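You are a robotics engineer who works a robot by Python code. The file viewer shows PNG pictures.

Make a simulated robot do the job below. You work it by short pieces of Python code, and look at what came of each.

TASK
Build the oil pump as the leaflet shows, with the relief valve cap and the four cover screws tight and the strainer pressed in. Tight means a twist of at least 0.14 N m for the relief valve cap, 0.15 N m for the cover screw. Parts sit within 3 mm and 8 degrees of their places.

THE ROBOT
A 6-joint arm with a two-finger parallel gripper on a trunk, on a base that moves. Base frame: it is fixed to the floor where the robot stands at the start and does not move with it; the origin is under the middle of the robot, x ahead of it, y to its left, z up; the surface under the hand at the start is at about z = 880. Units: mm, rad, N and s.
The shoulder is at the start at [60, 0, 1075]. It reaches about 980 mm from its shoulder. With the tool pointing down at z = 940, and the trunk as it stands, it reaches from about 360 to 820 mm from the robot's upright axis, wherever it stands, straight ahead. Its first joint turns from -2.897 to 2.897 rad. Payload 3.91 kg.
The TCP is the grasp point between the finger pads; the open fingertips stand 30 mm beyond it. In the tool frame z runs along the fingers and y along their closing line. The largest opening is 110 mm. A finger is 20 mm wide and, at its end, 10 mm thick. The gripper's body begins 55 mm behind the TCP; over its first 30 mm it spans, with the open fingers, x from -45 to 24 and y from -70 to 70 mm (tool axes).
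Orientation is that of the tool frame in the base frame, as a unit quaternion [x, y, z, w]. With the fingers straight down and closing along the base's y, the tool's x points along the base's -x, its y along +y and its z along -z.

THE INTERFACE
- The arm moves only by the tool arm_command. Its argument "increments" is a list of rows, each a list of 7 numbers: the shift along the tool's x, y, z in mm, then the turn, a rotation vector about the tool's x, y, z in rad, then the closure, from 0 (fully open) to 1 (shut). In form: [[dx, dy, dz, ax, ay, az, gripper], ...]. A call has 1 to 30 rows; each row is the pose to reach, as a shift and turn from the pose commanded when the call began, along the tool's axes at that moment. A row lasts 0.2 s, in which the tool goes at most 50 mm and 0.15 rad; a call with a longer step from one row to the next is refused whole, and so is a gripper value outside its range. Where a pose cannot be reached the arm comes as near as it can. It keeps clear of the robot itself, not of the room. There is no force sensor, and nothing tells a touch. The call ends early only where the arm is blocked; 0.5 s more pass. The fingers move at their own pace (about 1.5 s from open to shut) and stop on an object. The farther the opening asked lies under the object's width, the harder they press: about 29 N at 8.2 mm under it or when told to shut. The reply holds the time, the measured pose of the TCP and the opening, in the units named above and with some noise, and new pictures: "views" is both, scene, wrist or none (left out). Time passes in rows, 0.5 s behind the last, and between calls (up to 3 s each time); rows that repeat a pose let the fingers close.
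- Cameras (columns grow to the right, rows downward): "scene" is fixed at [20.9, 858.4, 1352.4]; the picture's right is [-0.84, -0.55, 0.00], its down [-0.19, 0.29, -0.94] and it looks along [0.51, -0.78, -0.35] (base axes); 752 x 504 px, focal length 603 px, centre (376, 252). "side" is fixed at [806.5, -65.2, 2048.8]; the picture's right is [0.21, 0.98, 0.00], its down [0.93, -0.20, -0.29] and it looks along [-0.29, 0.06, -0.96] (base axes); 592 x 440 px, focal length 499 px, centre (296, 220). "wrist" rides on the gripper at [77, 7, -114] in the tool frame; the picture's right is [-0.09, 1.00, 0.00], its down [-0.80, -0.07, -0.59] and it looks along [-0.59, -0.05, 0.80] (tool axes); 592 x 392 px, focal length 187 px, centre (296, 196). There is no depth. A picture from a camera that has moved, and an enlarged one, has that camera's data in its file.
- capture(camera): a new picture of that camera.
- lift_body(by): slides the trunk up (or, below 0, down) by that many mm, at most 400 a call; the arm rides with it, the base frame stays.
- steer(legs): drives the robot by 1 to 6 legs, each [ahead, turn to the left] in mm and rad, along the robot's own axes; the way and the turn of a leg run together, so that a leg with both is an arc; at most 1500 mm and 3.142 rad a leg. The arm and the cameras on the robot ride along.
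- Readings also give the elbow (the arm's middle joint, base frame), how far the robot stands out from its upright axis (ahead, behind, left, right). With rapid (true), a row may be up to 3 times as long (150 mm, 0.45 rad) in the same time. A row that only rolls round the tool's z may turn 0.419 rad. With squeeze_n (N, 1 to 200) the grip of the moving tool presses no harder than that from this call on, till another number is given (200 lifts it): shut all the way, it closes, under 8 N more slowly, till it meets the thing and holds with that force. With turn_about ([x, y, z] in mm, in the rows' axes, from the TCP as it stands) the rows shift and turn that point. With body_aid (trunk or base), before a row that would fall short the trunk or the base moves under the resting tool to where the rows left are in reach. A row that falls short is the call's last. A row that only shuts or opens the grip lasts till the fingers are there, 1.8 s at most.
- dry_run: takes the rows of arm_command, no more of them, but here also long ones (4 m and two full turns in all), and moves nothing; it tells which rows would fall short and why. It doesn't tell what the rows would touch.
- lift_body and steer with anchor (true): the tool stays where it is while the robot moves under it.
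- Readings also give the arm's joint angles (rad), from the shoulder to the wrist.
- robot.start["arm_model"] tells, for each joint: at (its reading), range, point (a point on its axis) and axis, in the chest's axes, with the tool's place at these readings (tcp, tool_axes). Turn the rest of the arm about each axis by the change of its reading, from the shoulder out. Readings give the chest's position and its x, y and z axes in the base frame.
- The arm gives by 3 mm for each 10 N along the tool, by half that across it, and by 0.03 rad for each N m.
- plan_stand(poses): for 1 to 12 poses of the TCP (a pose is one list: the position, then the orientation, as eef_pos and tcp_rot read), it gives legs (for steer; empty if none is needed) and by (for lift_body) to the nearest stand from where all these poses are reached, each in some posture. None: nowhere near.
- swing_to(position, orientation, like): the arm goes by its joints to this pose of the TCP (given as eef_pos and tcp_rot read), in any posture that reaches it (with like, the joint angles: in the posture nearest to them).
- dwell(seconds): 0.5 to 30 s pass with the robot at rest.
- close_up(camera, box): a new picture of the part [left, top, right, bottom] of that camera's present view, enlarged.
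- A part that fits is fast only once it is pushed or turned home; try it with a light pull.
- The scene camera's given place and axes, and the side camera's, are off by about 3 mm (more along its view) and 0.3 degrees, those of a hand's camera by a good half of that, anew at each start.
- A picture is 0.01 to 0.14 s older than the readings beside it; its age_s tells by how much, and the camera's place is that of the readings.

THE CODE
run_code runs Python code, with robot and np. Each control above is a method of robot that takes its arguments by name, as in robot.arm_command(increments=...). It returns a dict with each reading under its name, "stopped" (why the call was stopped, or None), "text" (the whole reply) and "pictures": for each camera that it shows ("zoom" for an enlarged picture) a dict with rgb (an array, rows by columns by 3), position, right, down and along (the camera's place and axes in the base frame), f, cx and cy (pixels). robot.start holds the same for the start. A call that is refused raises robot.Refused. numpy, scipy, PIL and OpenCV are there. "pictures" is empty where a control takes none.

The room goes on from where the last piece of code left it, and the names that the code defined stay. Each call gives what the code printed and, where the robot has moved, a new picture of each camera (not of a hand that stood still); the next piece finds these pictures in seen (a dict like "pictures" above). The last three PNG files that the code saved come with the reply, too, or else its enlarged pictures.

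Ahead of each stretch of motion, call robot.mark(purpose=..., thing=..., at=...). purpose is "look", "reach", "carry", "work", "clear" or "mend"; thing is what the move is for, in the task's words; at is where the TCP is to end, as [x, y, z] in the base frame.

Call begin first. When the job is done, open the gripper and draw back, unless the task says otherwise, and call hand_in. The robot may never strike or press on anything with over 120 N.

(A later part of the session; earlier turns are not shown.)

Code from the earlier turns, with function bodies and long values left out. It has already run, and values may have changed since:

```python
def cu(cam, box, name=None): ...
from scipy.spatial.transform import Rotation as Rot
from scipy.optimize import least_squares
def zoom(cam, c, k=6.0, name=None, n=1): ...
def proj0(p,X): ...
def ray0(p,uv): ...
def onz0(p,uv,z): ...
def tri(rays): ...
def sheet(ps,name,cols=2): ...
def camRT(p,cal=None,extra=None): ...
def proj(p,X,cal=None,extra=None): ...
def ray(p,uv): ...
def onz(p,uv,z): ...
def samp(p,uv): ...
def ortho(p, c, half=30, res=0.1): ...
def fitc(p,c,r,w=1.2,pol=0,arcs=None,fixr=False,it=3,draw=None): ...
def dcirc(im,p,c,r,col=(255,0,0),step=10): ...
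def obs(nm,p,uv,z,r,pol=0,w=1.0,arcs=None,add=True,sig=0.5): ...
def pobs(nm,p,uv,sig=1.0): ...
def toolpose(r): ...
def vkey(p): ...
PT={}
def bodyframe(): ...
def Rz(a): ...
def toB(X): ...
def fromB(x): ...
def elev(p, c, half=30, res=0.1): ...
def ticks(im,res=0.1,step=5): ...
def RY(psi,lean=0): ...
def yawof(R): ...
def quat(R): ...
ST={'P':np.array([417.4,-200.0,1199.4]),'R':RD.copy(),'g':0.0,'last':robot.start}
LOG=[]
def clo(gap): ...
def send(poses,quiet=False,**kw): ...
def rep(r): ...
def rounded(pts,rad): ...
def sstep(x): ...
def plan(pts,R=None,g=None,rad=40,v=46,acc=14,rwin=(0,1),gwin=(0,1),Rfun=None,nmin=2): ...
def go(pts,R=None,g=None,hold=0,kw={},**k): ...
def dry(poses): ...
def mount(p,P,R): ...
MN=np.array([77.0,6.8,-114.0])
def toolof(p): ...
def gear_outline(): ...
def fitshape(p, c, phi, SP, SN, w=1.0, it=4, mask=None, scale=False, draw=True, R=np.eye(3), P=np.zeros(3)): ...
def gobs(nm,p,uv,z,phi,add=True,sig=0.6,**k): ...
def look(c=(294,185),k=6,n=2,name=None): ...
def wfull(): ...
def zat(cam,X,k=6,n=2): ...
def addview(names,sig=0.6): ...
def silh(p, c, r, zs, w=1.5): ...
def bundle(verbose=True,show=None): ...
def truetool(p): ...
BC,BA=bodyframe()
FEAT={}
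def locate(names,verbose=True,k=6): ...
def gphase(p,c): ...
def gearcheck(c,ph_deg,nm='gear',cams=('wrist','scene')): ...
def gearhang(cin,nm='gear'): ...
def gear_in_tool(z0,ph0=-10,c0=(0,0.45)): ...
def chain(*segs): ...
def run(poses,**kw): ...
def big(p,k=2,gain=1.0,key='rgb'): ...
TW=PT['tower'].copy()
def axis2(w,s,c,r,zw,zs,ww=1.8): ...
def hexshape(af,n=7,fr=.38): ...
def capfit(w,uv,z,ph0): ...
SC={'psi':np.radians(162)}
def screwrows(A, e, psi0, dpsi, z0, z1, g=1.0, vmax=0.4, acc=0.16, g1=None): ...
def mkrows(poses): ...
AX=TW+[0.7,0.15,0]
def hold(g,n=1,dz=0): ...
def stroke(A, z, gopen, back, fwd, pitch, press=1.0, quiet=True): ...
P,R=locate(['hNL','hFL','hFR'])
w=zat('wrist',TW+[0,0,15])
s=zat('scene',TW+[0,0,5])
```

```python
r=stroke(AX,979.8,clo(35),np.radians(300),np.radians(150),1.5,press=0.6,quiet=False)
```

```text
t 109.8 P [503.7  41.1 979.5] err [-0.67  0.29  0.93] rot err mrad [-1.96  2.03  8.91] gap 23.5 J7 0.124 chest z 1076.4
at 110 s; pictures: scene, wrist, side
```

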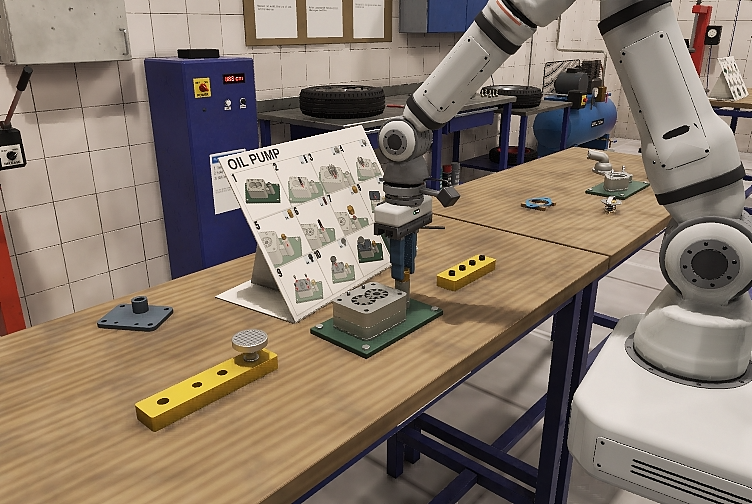

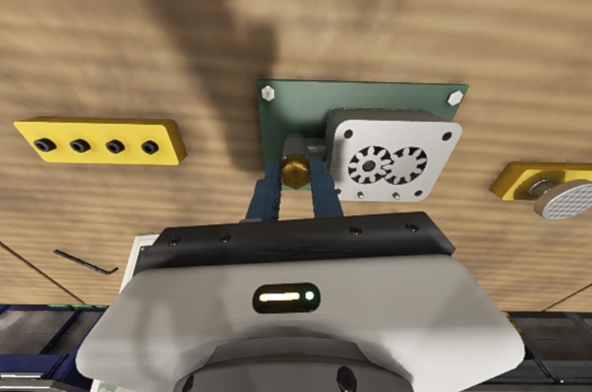

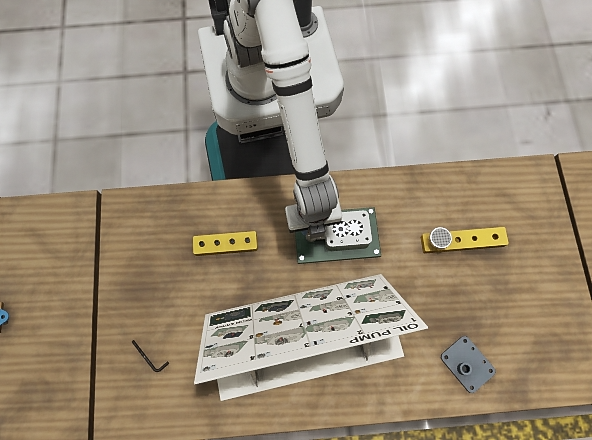

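```python
def capcheck():
    P,R=locate(['hNL','hNR','hFL','hFR'])
    w=zat('wrist',TW+[0,0,12]); s=zat('scene',TW+[0,0,5])
    HP2,HN2=hexshape(23.85); mask=lambda u,A: ((np.c_[A,np.zeros(len(A))]-np.r_[A.mean(0),0])@R[:,0])<-7
    cc,ph,sc,res=fitshape(w,TW+[0,0,8.9],yawof(R)-np.pi/2,HP2,HN2,w=1.0,mask=mask); print('cap',cc-TW,'rel yaw',np.degrees(ph-yawof(R))+90,'abs',np.degrees(ph),res)
    sheet([big(w,1.3,1.3,'dr'),elev(s,TW+[0,0,5],25)],'a.png')
capcheck()
```

```text
tool [503.07  40.78 979.98] body [ -0.69 -83.92  41.12] err [-1.3  -0.03  1.41] rot [-2.11  3.38  8.07] px res 0.09975094334919277 extra [ 0.46  0.29 -0.28]
cap [-0.49 -0.08  8.9 ] rel yaw -0.02498735077867309 abs -91.56260925004061 0.0276557554978197
at 110 s; pictures: a.png
```

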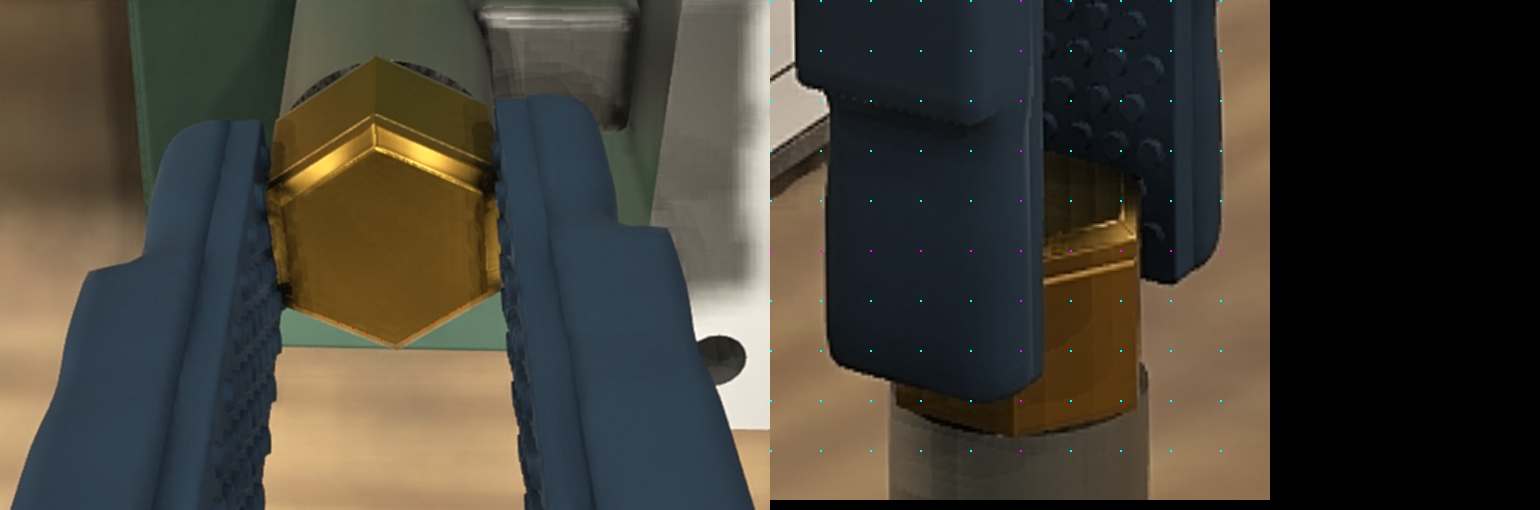

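```python
def nudge(deg,A,z,vmax=0.14):
    r=send(screwrows(A,(0,0),SC['psi'],-np.radians(deg),ST['P'][2],z,vmax=vmax,acc=0.1)); SC['psi']-=np.radians(deg); return r
r=nudge(30,AX,978.6)
```

```text
t 111.2 P [504.   41.1 978.2] err [-0.37  0.29 -0.4 ] rot err mrad [ 0.55  1.92 11.79] gap 25.7 J7 0.635 chest z 1076.4
at 111 s; pictures: scene, wrist, side
```

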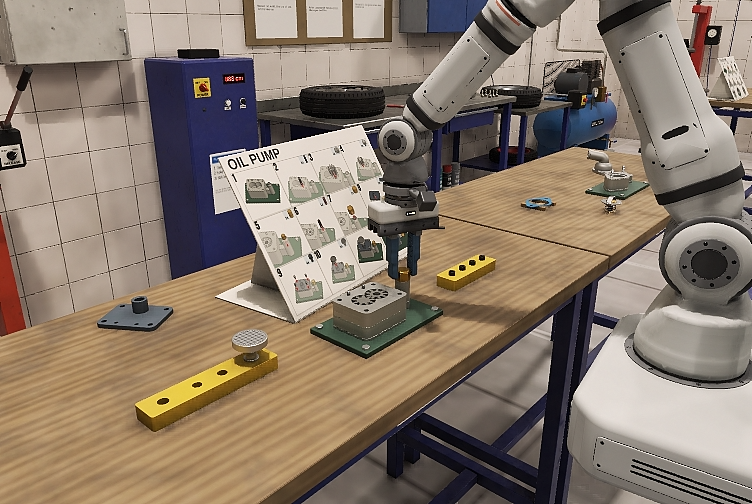

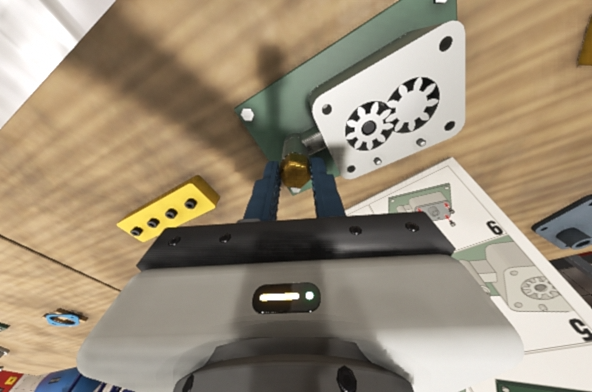

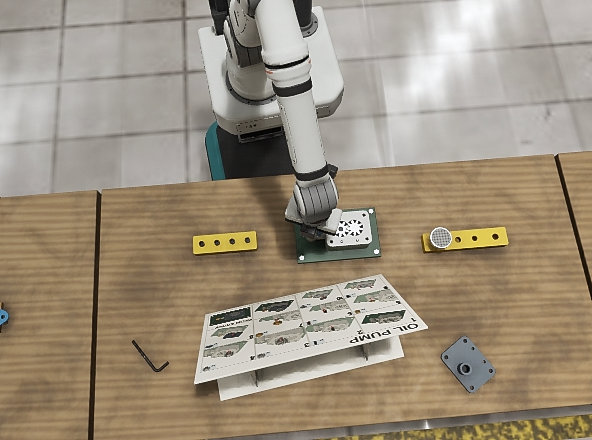

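```python
capcheck()
```

```text
tool [503.94  40.62 979.48] body [  0.19 -83.96  40.61] err [-0.43 -0.19  0.88] rot [ 1.46  1.93 14.75] px res 0.07388620966150938 extra [-0.22 -0.29 -0.04]
cap [-0.56 -0.73  8.9 ] rel yaw 14.044680828414485 abs -107.11026288615392 0.048963528321178354
at 111 s; pictures: a.png
```

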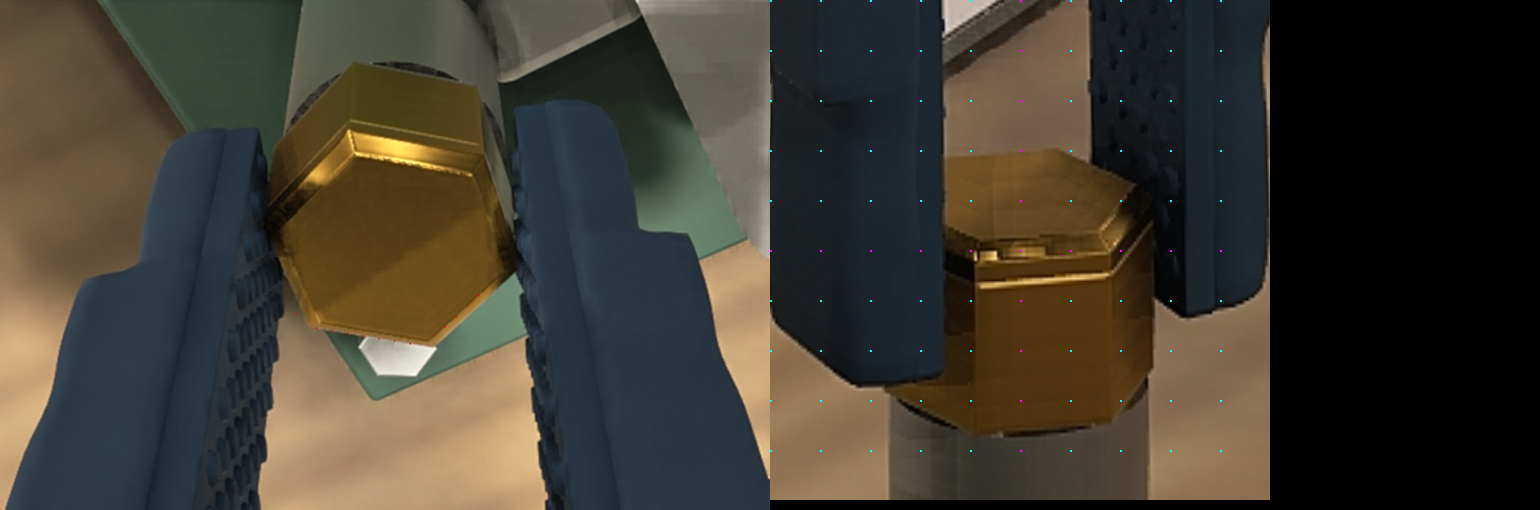

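```python
CVH=np.array([[29,41],[29,-41],[-29,-41],[-29,41],[31,18],[31,-18]],float); CVR=[4.5]*4+[3.45]*2
def coverfit(pics,c,ang,tilt=True,use=range(6),w=1.0,verbose=True):
    # pose of the cover's top face from its holes
    q=np.r_[c,0,0,ang]
    def RR(q): return Rot.from_rotvec([q[3],q[4],0]).as_matrix()@Rz(q[5])
    for it in range(2):
        ob=[]
        for p,ks in pics:
            p['dr']=p['rgb'].copy()
            for k in ks:
                X=q[:3]+RR(q)@np.r_[CVH[k],0]; u=proj(p,X); H_,W_=p['rgb'].shape[:2]
                if not(15<u[0]<W_-15 and 15<u[1]<H_-15): continue
                cc,rr,res=fitc(p,X,CVR[k],w if it==0 else .6,1,it=4,draw=p['dr'])
                if res<0.13 and abs(rr-CVR[k])<0.3: ob.append((p,k,proj(p,cc)))
                elif it and verbose: print('bad',p['cam'],k,round(rr,2),round(res,2))
        q0=q.copy()
        f=lambda x:np.r_[np.concatenate([(proj(p,x[:3]+RR(x)@np.r_[CVH[k],0])-uv)/.5 for p,k,uv in ob]),x[3:5]/(0.1 if tilt else 1e-5),(x[:3]-q0[:3])/20]
        q=least_squares(f,q,x_scale=[1,1,1,.01,.01,.01],loss='soft_l1').x
    if verbose: print('cover',q[:3],'tilt mrad',q[3:5]*1000,'yaw',np.degrees(q[5]),'n',len(ob),'max px',np.abs(f(q)[:-5]).max()*.5)
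    return q[:3],RR(q),q[5]
H=np.array([PT[k] for k in('cv1','cv2','cv3','cv4')]); CC=H.mean(0)
cs,ct=zat('scene',CC),zat('side',CC)
CC,CR,CA=coverfit([(cs,range(6)),(ct,range(6))],CC,np.radians(115.3),tilt=False)
BOSS=CC+CR@np.array([-17,0,22]); print(BOSS,PT['boss'])
LEAN=np.radians(33); AL=np.radians(10); RG=RY(AL,LEAN)
dirv=np.array([np.cos(AL),np.sin(AL),0])
ahead=30*np.sin(LEAN)-10*np.cos(LEAN)+1.5; below=29.8*np.cos(LEAN)+10*np.sin(LEAN)
GC=np.r_[BOSS[:2],CC[2]+2.5+below]-dirv*ahead; print(GC,'wrist',GC-205*RG[:,2],'cam',GC+RG@MN)
P=ST['P'].copy(); psi0=SC['psi']; HV=GC+[0,0,26]
keep=ST['g']; ST['g']=clo(44)
def Rf(y): return RY(psi0+(AL-psi0)*sstep(y*1.6),LEAN*sstep((y-.3)/.65))
posesC=chain(dict(pts=[[P[0],P[1],1025],[540,330,1025],[HV[0]-20,HV[1]+8,990],HV],rad=[30,130,30],acc=8,Rfun=Rf,rwin=(.05,1)),1)
ST['g']=keep
print(len(posesC),dry(posesC))
for P_,R_,g_ in posesC: print(P_,'wrist',P_-205*R_[:,2],'cam',P_+R_@MN)
```

```text
cover [866.57 316.11 888.29] tilt mrad [-0.  0.] yaw 115.24614192545906 n 12 max px 0.2659183506611953
[873.82 300.74 910.29] [873.76 300.62 910.37]
[864.51 299.1  921.23] wrist [ 754.56  279.71 1093.16] cam [738.59 283.8  974.9 ]
21 every row is in reach
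[504.37  40.81 982.38] wrist [ 504.37   40.81 1187.38] cam [ 442.67   87.38 1096.38]
[504.37  40.81 993.74] wrist [ 504.37   40.81 1198.74] cam [ 442.67   87.38 1107.74]
[ 504.8    44.37 1012.12] wrist [ 504.8    44.37 1217.12] cam [ 443.1    90.93 1126.12]
[ 507.48   66.09 1024.81] wrist [ 507.48   66.09 1229.81] cam [ 445.2   111.88 1138.81]
[ 511.65   99.89 1025.  ] wrist [ 511.65   99.89 1230.  ] cam [ 447.46  142.97 1139.  ]
[ 516.73  141.18 1025.  ] wrist [ 516.73  141.18 1230.  ] cam [ 449.14  178.69 1139.  ]
[ 522.21  185.59 1025.  ] wrist [ 522.21  185.59 1230.  ] cam [ 450.69  214.93 1139.  ]
[ 529.51  229.69 1024.79] wrist [ 529.03  229.77 1229.79] cam [ 454.53  249.56 1138.61]
[ 546.75  270.75 1023.4 ] wrist [ 539.38  271.08 1228.27] cam [ 466.07  281.09 1134.56]
[ 577.86  302.24 1020.3 ] wrist [ 557.15  300.86 1224.25] cam [ 489.45  303.18 1125.92]
[ 619.13  318.14 1015.82] wrist [ 581.21  312.63 1217.21] cam [ 522.21  310.93 1113.42]
[ 663.42  320.6  1010.81] wrist [ 606.56  310.58 1207.52] cam [ 557.86  308.9  1098.52]
[ 707.75  317.38 1005.72] wrist [ 632.28  304.07 1195.85] cam [ 594.27  304.28 1082.67]
[ 752.08  314.05 1000.62] wrist [ 660.54  297.91 1183.34] cam [ 632.41  299.85 1067.32]
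[793.29 310.95 995.89] wrist [ 690.62  292.84 1172.39] cam [ 669.72  296.06 1054.88]
[826.81 308.24 990.85] wrist [ 718.58  289.15 1163.9 ] cam [ 701.43  293.03 1045.8 ]
[848.47 304.72 976.61] wrist [ 738.55  285.34 1148.56] cam [ 722.56  289.42 1030.3 ]
[858.19 301.62 960.75] wrist [ 748.23  282.24 1132.68] cam [ 732.27  286.33 1014.42]
[862.93 299.73 950.61] wrist [ 752.98  280.34 1122.54] cam [ 737.01  284.43 1004.28]
[864.51 299.1  947.23] wrist [ 754.56  279.71 1119.16] cam [ 738.59  283.8  1000.9 ]
[864.51 299.1  947.23] wrist [ 754.56  279.71 1119.16] cam [ 738.59  283.8  1000.9 ]
at 111 s; pictures: scene, wrist, side, 565_zoom.png, 566_zoom.png, 567_zoom.png
```

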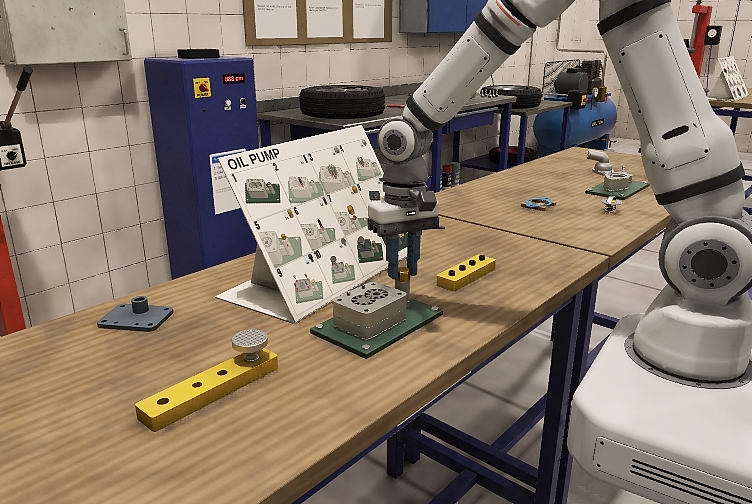

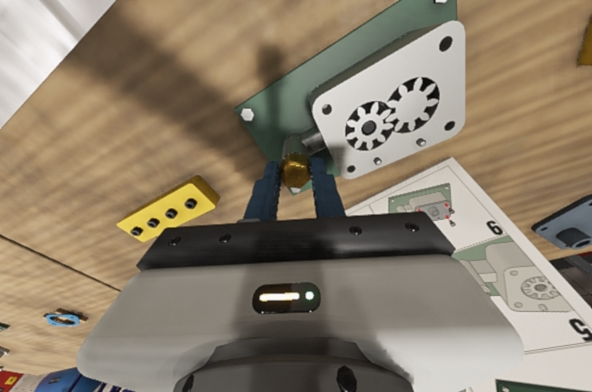

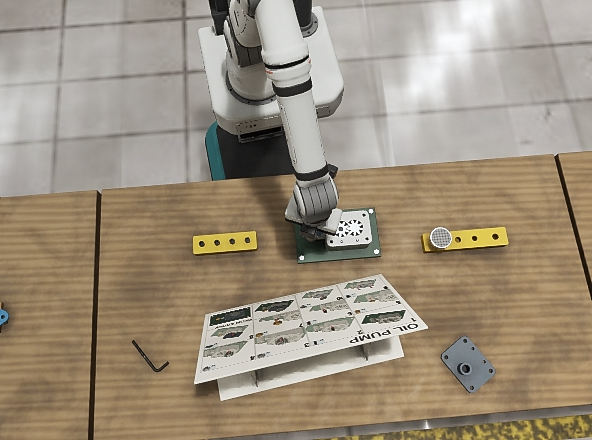

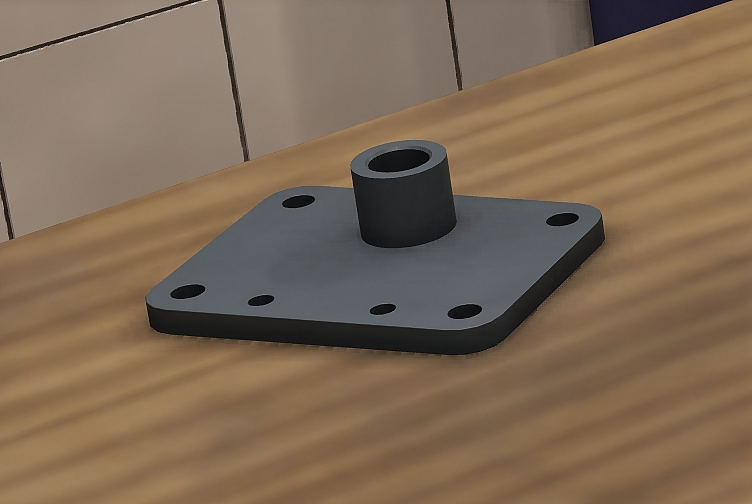

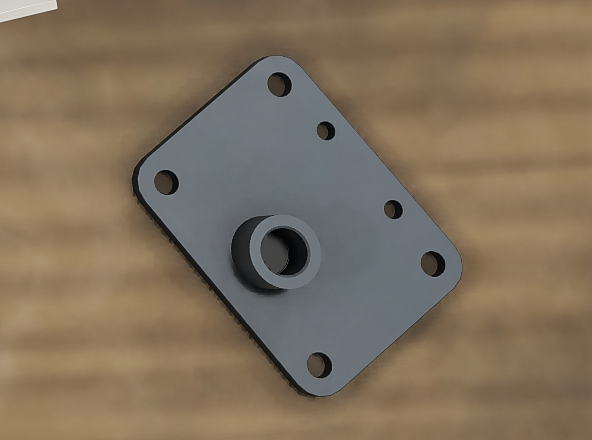

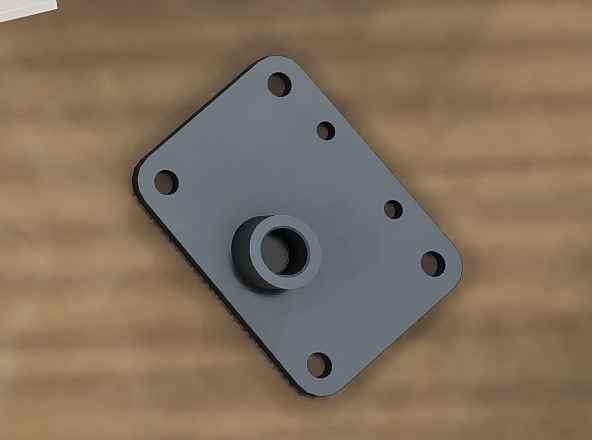

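```python
robot.mark(purpose='clear',thing='relief valve cap',at=(ST['P']+[0,0,30]).tolist())
P=ST['P'].copy(); R=ST['R']
send([(P+[0,0,.8],R,clo(36)),(P+[0,0,.8],R,clo(44))],quiet=True)
robot.mark(purpose='reach',thing='cover',at=GC.tolist())
posesC=chain(dict(pts=[[P[0],P[1],1032],[540,330,1028],[HV[0]-20,HV[1]+8,992],HV],rad=[28,130,30],acc=8,Rfun=Rf,rwin=(.05,1)),1)
r=run(posesC); print(r['joint angles'])
```

```text
t 116.6 P [865.4 296.7 946.2] err [ 0.89 -2.4  -1.03] rot err mrad [-1.88 -0.39 -5.87] gap 43.8 J7 0.309 chest z 1076.3
[-0.38, 1.178, 0.0, 0.693, -0.173, 0.714, 0.309]
at 117 s; pictures: scene, wrist, side
```

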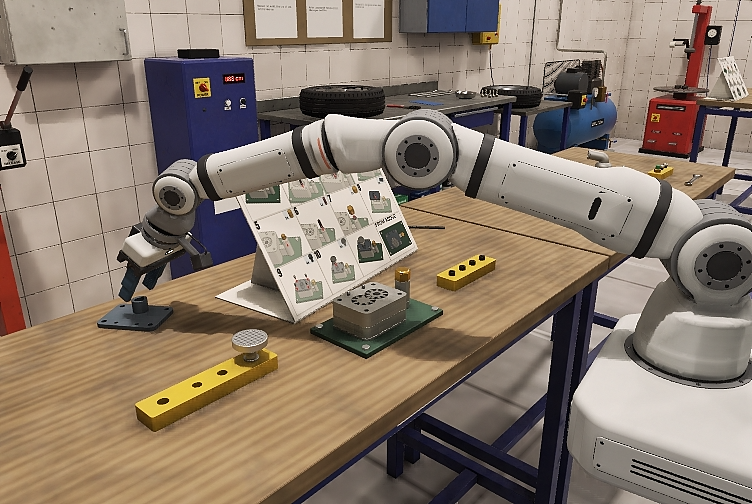

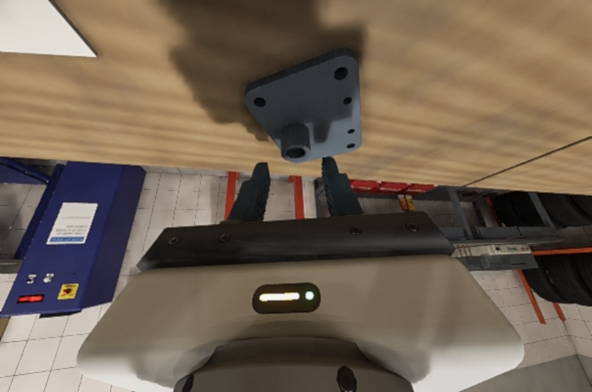

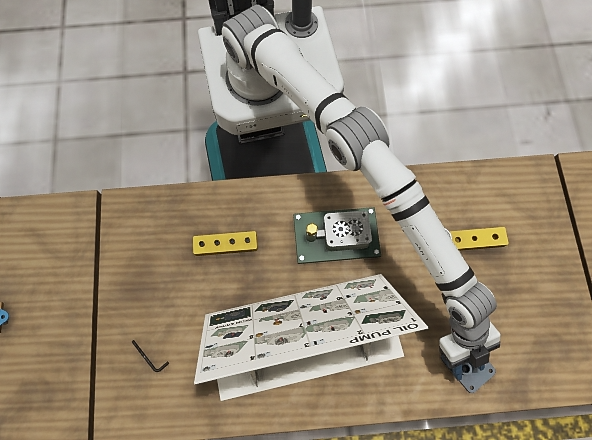

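```python
for k in range(6): FEAT['c%d'%k]=(CC+CR@np.r_[CVH[k],0],CVR[k],1,None)
cs=zat('scene',CC); coverfit([(cs,range(6))],CC,CA,tilt=False)
P,R=locate(['c0','c4','c5','c3','c1'])
w=zat('wrist',BOSS,3); s=zat('scene',BOSS+[0,0,10])
print('boss top in tool',R.T@(BOSS-P),'to go',GC-P)
sheet([big(w,1.3,1.5),s['rgb']],'a.png')
```

```text
cover [866.9  315.86 888.08] tilt mrad [-0.  0.] yaw 115.2515089975139 n 6 max px 0.11979525931747048
tool [863.56 297.59 947.78] body [321.7  219.34   8.91] err [-0.96 -1.5   0.55] rot [ 0.1   2.39 -3.44] px res 0.2713679646946048 extra [-0.49 -0.38 -0.05]
boss top in tool [11.4   1.33 37.27] to go [  0.96   1.5  -26.55]
at 117 s; pictures: a.png
```

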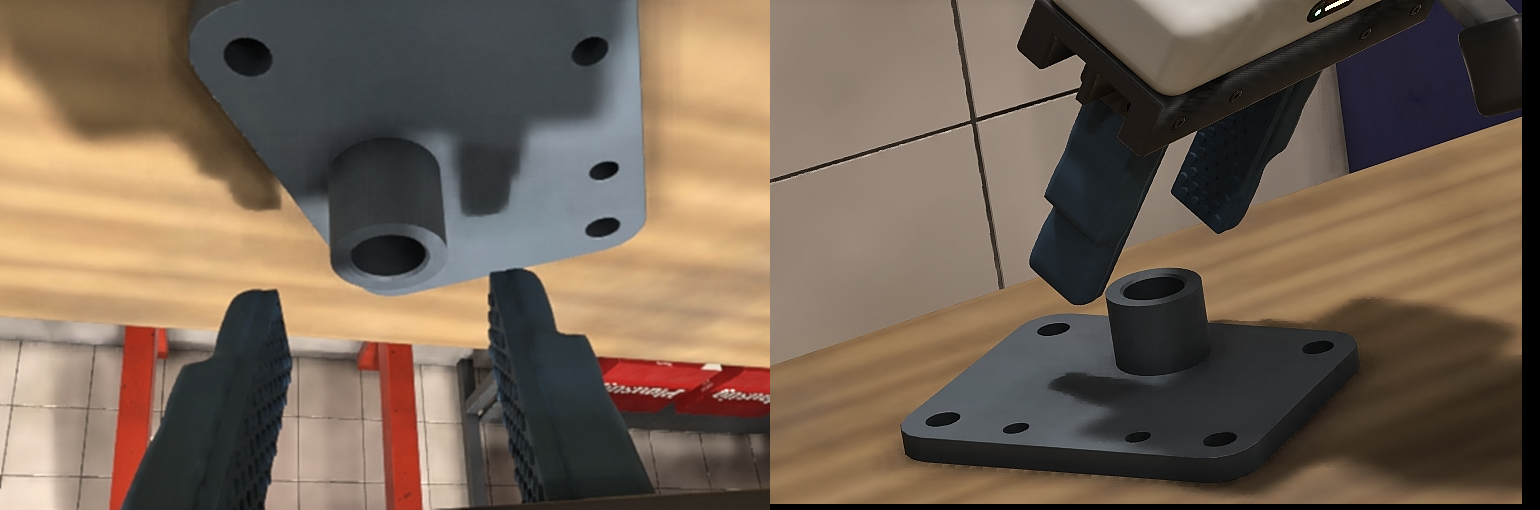

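```python
T=ST['P']+[0.6,1.3,-26.4]
poses=plan([T],acc=5)
poses+=[(T,ST['R'],ST['g']),(T,ST['R'],1.0),(T,ST['R'],1.0)]
r=send(poses)
```

```text
t 119.4 P [865.1 298.8 920.8] err [-0.01 -1.6  -0.03] rot err mrad [-1.88 -0.39 -5.87] gap 24.9 J7 0.321 chest z 1076.3
at 119 s; pictures: scene, wrist, side
```

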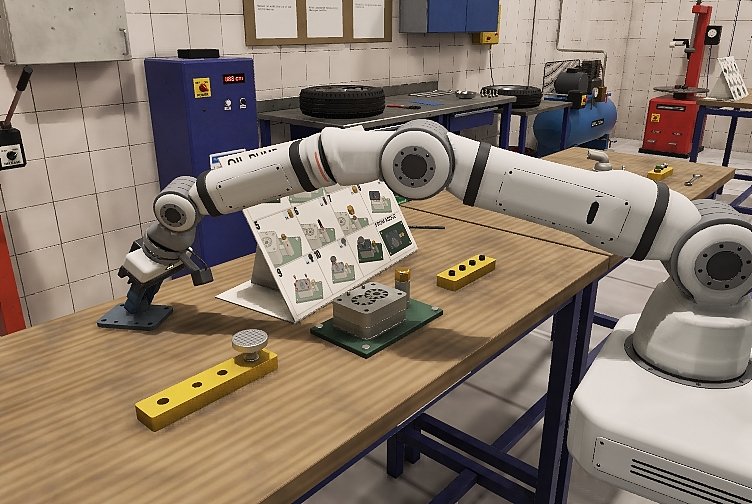

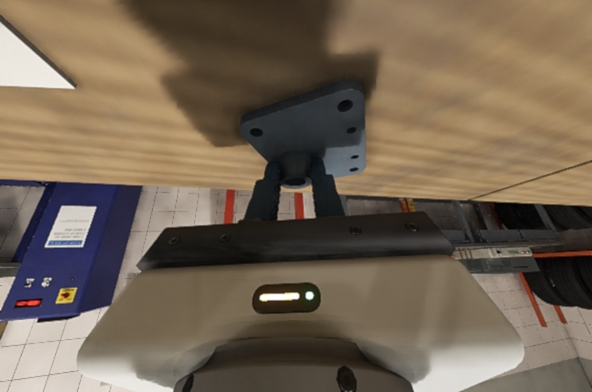

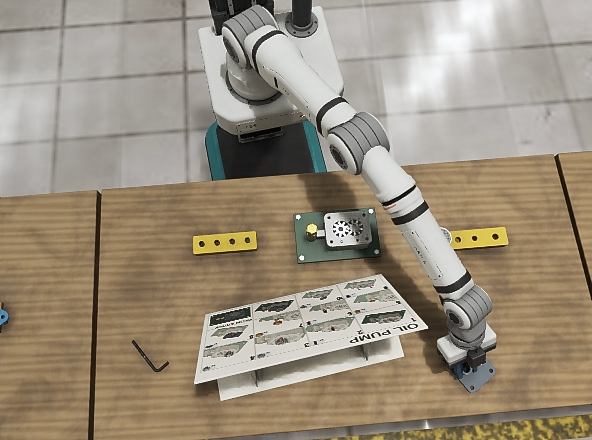

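```python
def wcover(c,ang,ks):
    out=[]
    for k in ks:
        X=c+Rz(ang)@np.r_[CVH[k],0]; p=zat('wrist',X,n=1); out.append((p,[k]))
    return out
cs=zat('scene',CC); ct=zat('side',CC); c1,R1c,a1=coverfit([(cs,range(6)),(ct,[1,2,5])],CC,CA,tilt=False,w=1.5)
for k in range(6): FEAT['c%d'%k]=(c1+R1c@np.r_[CVH[k],0],CVR[k],1,None)
P,R=locate(['c0','c4','c3'])
CT_p=R.T@(c1-P); CT_R=R.T@R1c; print('cover in tool',CT_p)
w=zat('wrist',BOSS,3); s=zat('scene',BOSS+[0,0,5])
sheet([big(w,1.3,1.5),s['rgb']],'a.png')
RP=Rz(BA)@CT_R.T; TP_=BC+[0,0,8]-RP@CT_p; print('place',TP_,np.degrees(yawof(RP)),'wrist',TP_-205*RP[:,2],'cam',TP_+RP@MN)
P=ST['P'].copy(); Rc0=ST['R'].copy(); dA=BA-a1
Rfix=Rot.from_matrix(RP@(Rz(dA)@Rc0).T).as_rotvec(); print(Rfix)
def Rf(y): return Rot.from_rotvec(Rfix*y).as_matrix()@Rz(dA*sstep(y))@Rc0
HV=TP_+[0.5,0,12]
posesC=chain(dict(pts=[[P[0]-4,P[1],1012],[560,335,1015],[HV[0]+5,HV[1]+25,1015],HV],rad=[45,110,25],acc=6,v=34,Rfun=Rf,rwin=(.1,.97)),1)
print(len(posesC),dry(posesC[:30]))
corn=np.array([[39,51,-8],[39,-51,-8],[-39,-51,-8],[-39,51,-8.]])
for P_,R_,g_ in posesC:
    C_=(corn@CT_R.T+CT_p)@R_.T+P_; print(P_,'wrist',P_-205*R_[:,2],'cam',P_+R_@MN,'cover ymin %.0f zmin %.0f xmax %.0f'%(C_[:,1].min(),C_[:,2].min(),C_[:,0].max()))
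```

```text
bad side 5 3.56 0.14
cover [866.39 316.35 890.01] tilt mrad [-0. -0.] yaw 115.29083737092036 n 8 max px 0.14245607519455916
tool [864.36 299.41 921.78] body [322.25 221.25 -17.08] err [-0.75 -0.98  0.95] rot [-0.03  3.51 -2.87] px res 0.25583707636945974 extra [1.08 0.78 0.6 ]
cover in tool [13.1  16.32 29.37]
place [502.03 134.79 978.64] -113.23784137057758 wrist [ 545.76  236.87 1150.96] cam [ 558.15  248.34 1032.76]
[ 0. -0. -0.]
35 every row is in reach
[865.06 300.4  922.12] wrist [ 755.1   281.01 1094.04] cam [739.13 285.1  975.79] cover ymin 260 zmin 882 xmax 930
[864.89 300.4  925.97] wrist [ 754.93  281.01 1097.89] cam [738.96 285.1  979.64] cover ymin 260 zmin 886 xmax 930
[864.61 300.4  932.39] wrist [ 754.65  281.01 1104.31] cam [738.68 285.1  986.06] cover ymin 260 zmin 892 xmax 930
[864.21 300.4  941.37] wrist [ 754.26  281.01 1113.3 ] cam [738.29 285.1  995.04] cover ymin 260 zmin 901 xmax 929
[863.7  300.4  952.92] wrist [ 753.75  281.01 1124.85] cam [ 737.78  285.1  1006.6 ] cover ymin 260 zmin 913 xmax 929
[863.08 300.4  967.05] wrist [ 753.13  281.01 1138.97] cam [ 737.16  285.1  1020.72] cover ymin 260 zmin 927 xmax 928
[860.5  300.61 983.51] wrist [ 750.52  281.35 1155.43] cam [ 734.56  285.46 1037.17] cover ymin 260 zmin 944 xmax 925
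[ 851.15  301.6  1000.11] wrist [ 740.86  284.1  1172.02] cam [ 724.98  288.49 1053.77] cover ymin 262 zmin 960 xmax 916
[ 832.54  303.69 1010.48] wrist [ 721.63  290.53 1182.39] cam [ 705.94  295.56 1064.13] cover ymin 265 zmin 970 xmax 898
[ 810.59  306.2  1012.5 ] wrist [ 699.07  299.87 1184.4 ] cam [ 683.73  305.87 1066.14] cover ymin 270 zmin 973 xmax 876
[ 788.48  308.74 1012.72] wrist [ 676.81  311.38 1184.61] cam [ 662.    318.61 1066.36] cover ymin 275 zmin 973 xmax 853
[ 766.38  311.28 1012.94] wrist [ 655.48  324.71 1184.83] cam [ 641.45  333.36 1066.58] cover ymin 281 zmin 973 xmax 830
[ 744.27  313.82 1013.16] wrist [ 635.55  339.45 1185.06] cam [ 622.57  349.63 1066.8 ] cover ymin 288 zmin 973 xmax 805
[ 722.17  316.36 1013.38] wrist [ 617.41  355.1  1185.28] cam [ 605.78  366.82 1067.03] cover ymin 287 zmin 973 xmax 787
[ 700.06  318.9  1013.6 ] wrist [ 601.34  371.09 1185.52] cam [ 591.35  384.27 1067.27] cover ymin 282 zmin 974 xmax 770
[ 677.96  321.44 1013.82] wrist [ 587.45  386.8  1185.76] cam [ 579.38  401.26 1067.52] cover ymin 277 zmin 974 xmax 753
[ 655.82  323.59 1014.04] wrist [ 575.62  401.19 1186.01] cam [ 569.7   416.7  1067.77] cover ymin 273 zmin 974 xmax 734
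[ 633.58  323.74 1014.26] wrist [ 565.55  412.14 1186.25] cam [ 561.93  428.37 1068.02] cover ymin 268 zmin 974 xmax 714
[ 611.52  321.   1014.46] wrist [ 557.07  418.3  1186.49] cam [ 555.84  434.92 1068.26] cover ymin 261 zmin 975 xmax 692
[ 590.28  314.51 1014.65] wrist [ 550.28  418.52 1186.71] cam [ 551.41  435.18 1068.49] cover ymin 252 zmin 975 xmax 669
[ 570.93  303.63 1014.8 ] wrist [ 545.64  412.1  1186.91] cam [ 549.04  428.49 1068.69] cover ymin 239 zmin 975 xmax 647
[ 554.83  288.36 1014.92] wrist [ 543.89  399.15 1187.05] cam [ 549.37  414.99 1068.84] cover ymin 223 zmin 975 xmax 626
[ 542.7   269.77 1014.98] wrist [ 545.19  381.02 1187.15] cam [ 552.52  396.12 1068.94] cover ymin 205 zmin 975 xmax 609
[ 534.35  249.18 1015.  ] wrist [ 548.87  359.45 1187.2 ] cam [ 557.77  373.71 1068.99] cover ymin 186 zmin 975 xmax 596
[ 527.92  227.88 1015.  ] wrist [ 552.71  336.26 1187.23] cam [ 562.89  349.66 1069.02] cover ymin 167 zmin 975 xmax 584
[ 521.7  207.1 1015. ] wrist [ 554.53  313.28 1187.25] cam [ 565.67  325.91 1069.05] cover ymin 145 zmin 975 xmax 576
[ 516.17  188.63 1015.  ] wrist [ 554.38  292.97 1187.27] cam [ 566.14  305.04 1069.07] cover ymin 124 zmin 975 xmax 573
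[ 511.49  172.66 1014.01] wrist [ 552.93  275.73 1186.3 ] cam [ 565.07  287.44 1068.09] cover ymin 107 zmin 974 xmax 569
[ 508.    159.62 1009.93] wrist [ 551.1   261.99 1182.23] cam [ 563.42  273.52 1064.03] cover ymin 93 zmin 970 xmax 566
[ 505.65  149.84 1004.26] wrist [ 549.34  251.94 1176.57] cam [ 561.73  263.41 1058.37] cover ymin 83 zmin 964 xmax 564
[504.18 143.   998.62] wrist [ 547.9   245.09 1170.93] cam [ 560.3   256.55 1052.73] cover ymin 76 zmin 959 xmax 563
[503.26 138.43 994.2 ] wrist [ 546.99  240.52 1166.51] cam [ 559.38  251.98 1048.31] cover ymin 72 zmin 954 xmax 562
[502.71 135.7  991.53] wrist [ 546.44  237.78 1163.84] cam [ 558.84  249.25 1045.65] cover ymin 69 zmin 952 xmax 561
[502.53 134.79 990.64] wrist [ 546.26  236.87 1162.96] cam [ 558.65  248.34 1044.76] cover ymin 68 zmin 951 xmax 561
[502.53 134.79 990.64] wrist [ 546.26  236.87 1162.96] cam [ 558.65  248.34 1044.76] cover ymin 68 zmin 951 xmax 561
at 119 s; pictures: scene, wrist, side, a.png
```

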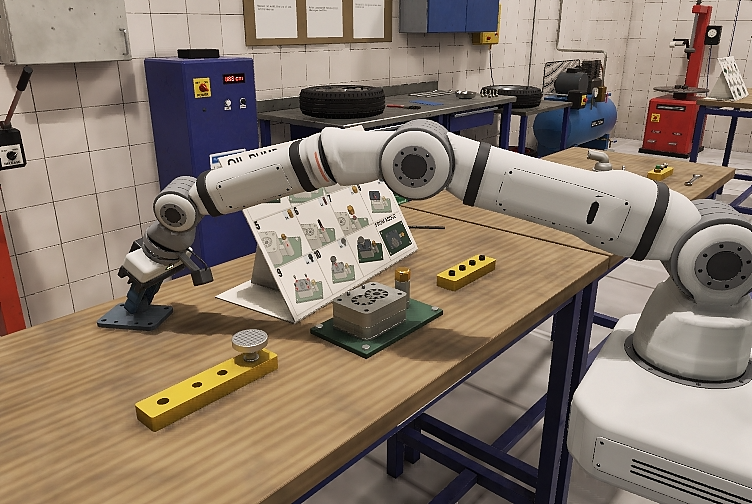

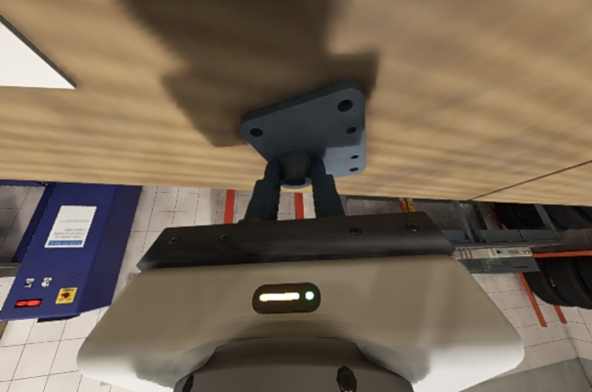

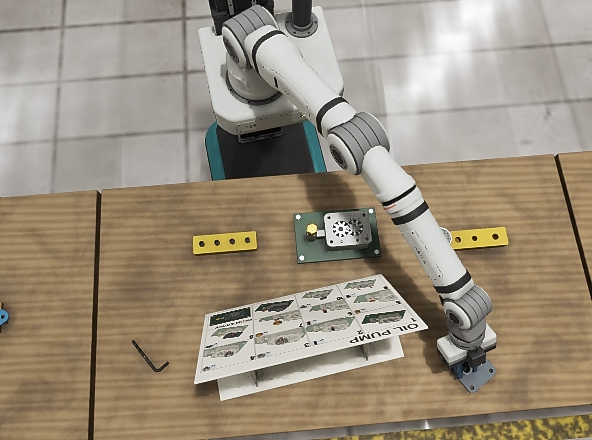

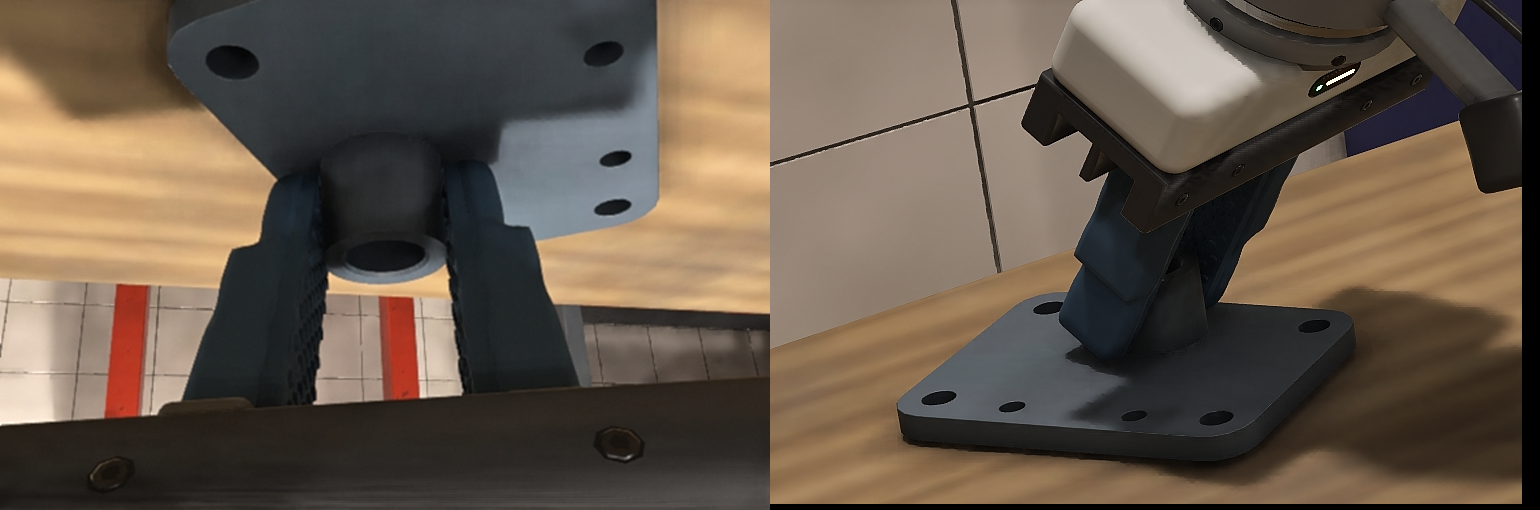

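```python
def Rf(y): return Rz(dA*(0.5*y+0.5*sstep(y)))@Rc0
HV=TP_+[0.5,0,14]
posesC=chain(dict(pts=[[P[0]-4,P[1],1012],[560,335,1015],[HV[0]+5,HV[1]+25,1015],HV],rad=[45,110,25],acc=6,v=34,Rfun=Rf,rwin=(.08,.97)))
print(len(posesC)); assert len(posesC)<=30
print(dry(posesC))
robot.mark(purpose='carry',thing='cover',at=TP_.tolist())
r=run(posesC); print(r['joint angles'])
```

```text
28
every row is in reach
t 125.1 P [502.3 134.2 992.3] err [-0.23 -0.59 -0.34] rot err mrad [-2.75 -2.43 -3.25] gap 25.0 J7 2.628 chest z 1076.3
[-0.454, 0.565, 0.0, 1.766, -0.384, 1.286, 2.628]
at 125 s; pictures: scene, wrist, side
```

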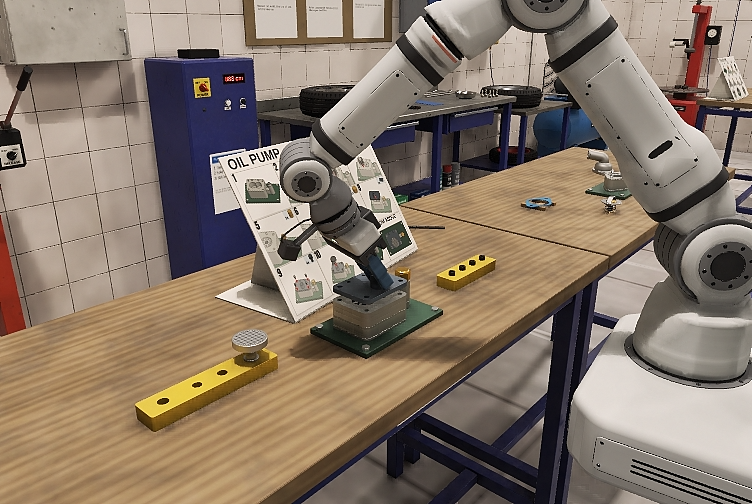

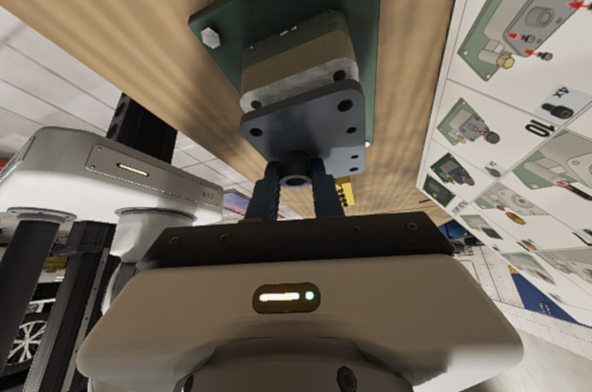

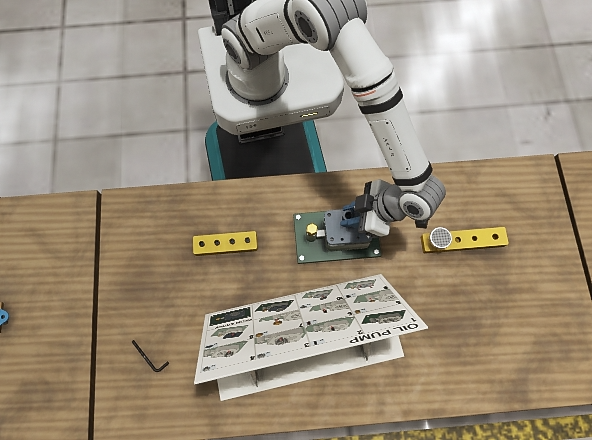

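```python
def covercheck(z):
    c0=BC+[0,0,z]; cs=zat('scene',c0); ct=zat('side',c0)
    c1,R1c,a1=coverfit([(cs,range(6)),(ct,range(6))],c0,BA,tilt=True,w=2.0)
    print('in body',toB(c1),'dyaw',np.degrees(a1-BA),'dowel holes',[toB(c1+R1c@np.r_[CVH[k],-8]) for k in(4,5)])
    sheet([cs['dr'],big(ct,1.15,1.3,'dr')],'a.png'); return c1,R1c,a1
c1,R1c,a1=covercheck(22)
```

```text
bad scene 1 4.82 0.27
bad side 3 4.07 0.31
cover [515.17 122.81 961.88] tilt mrad [-5.79 -1.01] yaw -7.702852856269235 n 10 max px 0.3293878949384066
in body [ 0.19 -1.01 23.01] dyaw 0.07949311599105754 dowel holes [array([31.18, 16.98, 14.96]), array([ 31.23, -19.02,  15.16])]
at 125 s; pictures: a.png
```

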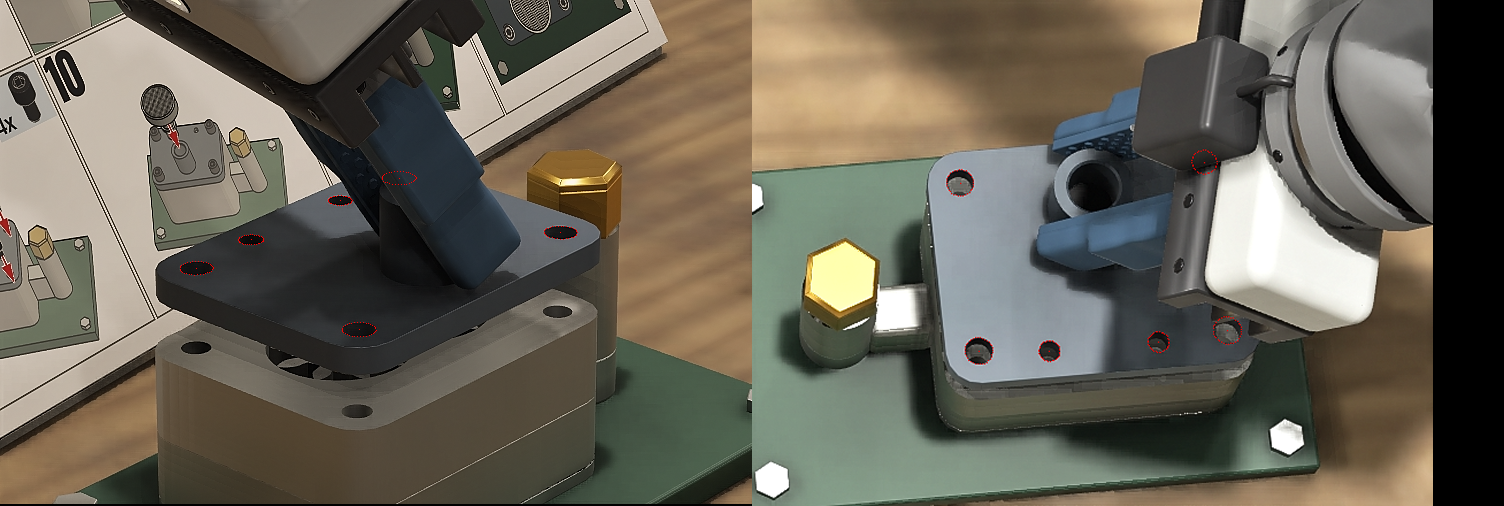

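```python
T=ST['P']+Rz(BA)@[-0.15,0.9,-16.2]
r=go([T+[0,0,12],T],rad=2,v=3,acc=2)
```

```text
t 126.7 P [501.8 134.  977.2] err [-0.71 -1.7   0.76] rot err mrad [-2.75 -2.43 -3.25] gap 25.0 J7 2.642 chest z 1076.4
at 127 s; pictures: scene, wrist, side
```

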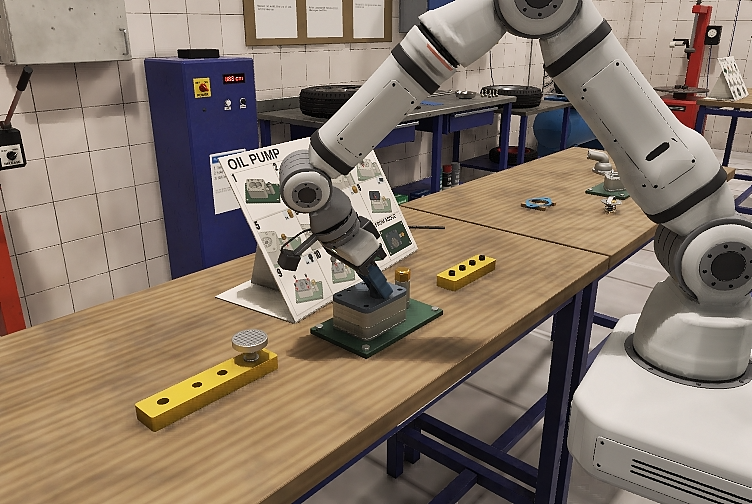

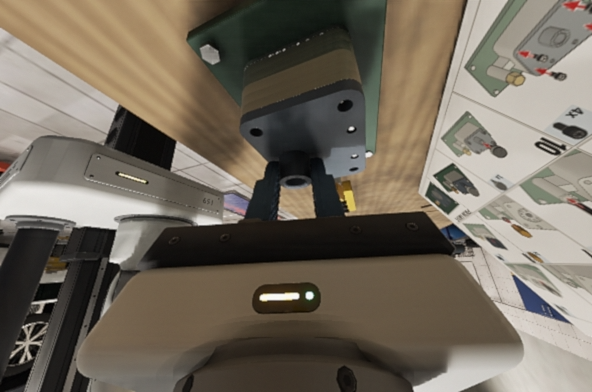

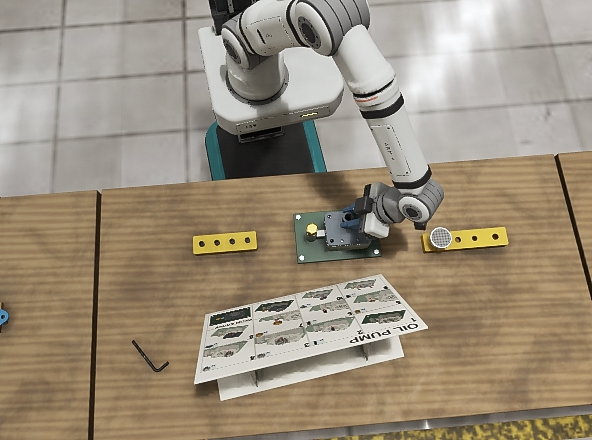

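```python
c1,R1c,a1=covercheck(8)
```

```text
bad scene 1 4.57 0.24
bad side 3 4.76 0.26
cover [514.95 124.14 946.75] tilt mrad [-1.46 -1.25] yaw -7.816333068660175 n 10 max px 0.3558655447526462
in body [-0.2   0.28  7.88] dyaw -0.0339870963998818 dowel holes [array([30.82, 18.25, -0.1 ]), array([ 30.8 , -17.75,  -0.05])]
at 127 s; pictures: a.png
```

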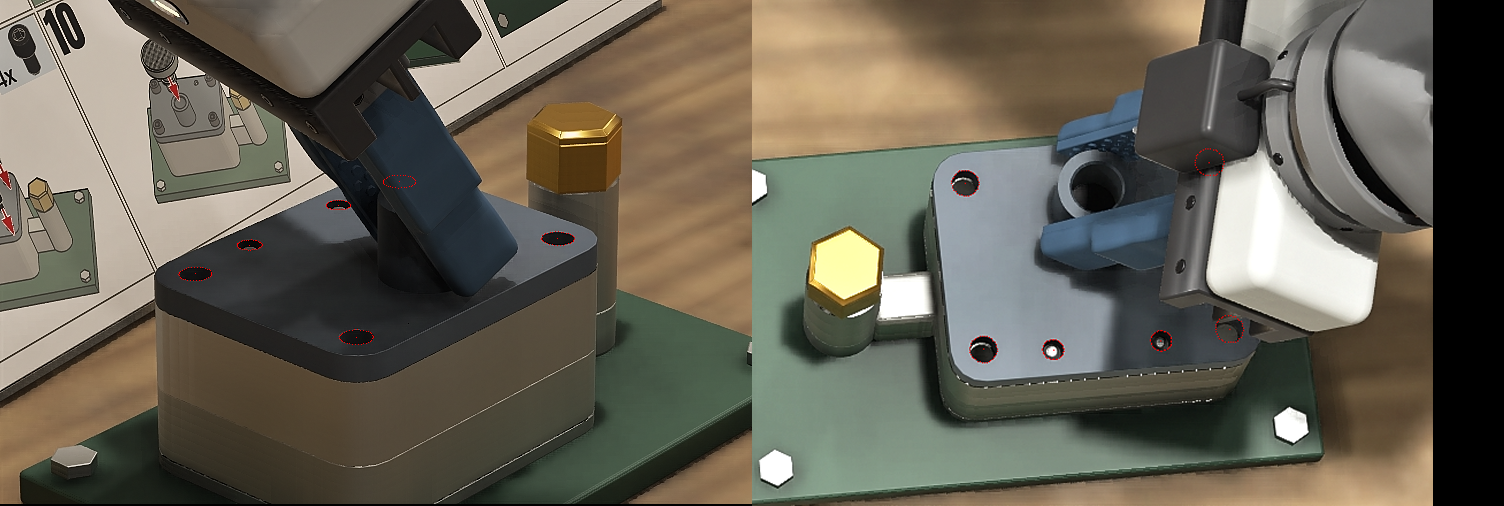

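```python
robot.mark(purpose='clear',thing='cover',at=(ST['P']+[0,0,40]).tolist())
P=ST['P'].copy(); R=ST['R']
send([(P+[0,0,1],R,clo(34)),(P+[0,0,1.5],R,clo(40))],quiet=True)
SCR=[PT['s%d'%k].copy() for k in range(4)]
G=SCR[0]+[0.5,0,38]; psi0=yawof(ST['R'])
robot.mark(purpose='reach',thing='cover screw',at=[float(G[0]),float(G[1]),933.5])
def Rf(y): return RY(psi0+(BA-psi0)*y,LEAN*(1-sstep(y*1.1)))
print(Rot.from_matrix(Rf(0)@ST['R'].T).as_rotvec())
poses=chain(dict(pts=[[P[0],P[1],1030],[G[0],G[1],1025],G],rad=[22,55],acc=8,Rfun=Rf,rwin=(.1,.9),g=clo(22),gwin=(.2,.8)),1)
print(len(poses)); r=run(poses)
```

```text
[-0.  0. -0.]
33
t 135.5 P [ 484.4 -111.   948.7] err [ 0.99 -1.08 -0.44] rot err mrad [ 0.27  3.99 -4.22] gap 21.7 J7 -0.115 chest z 1076.3
at 136 s; pictures: scene, wrist, side
```

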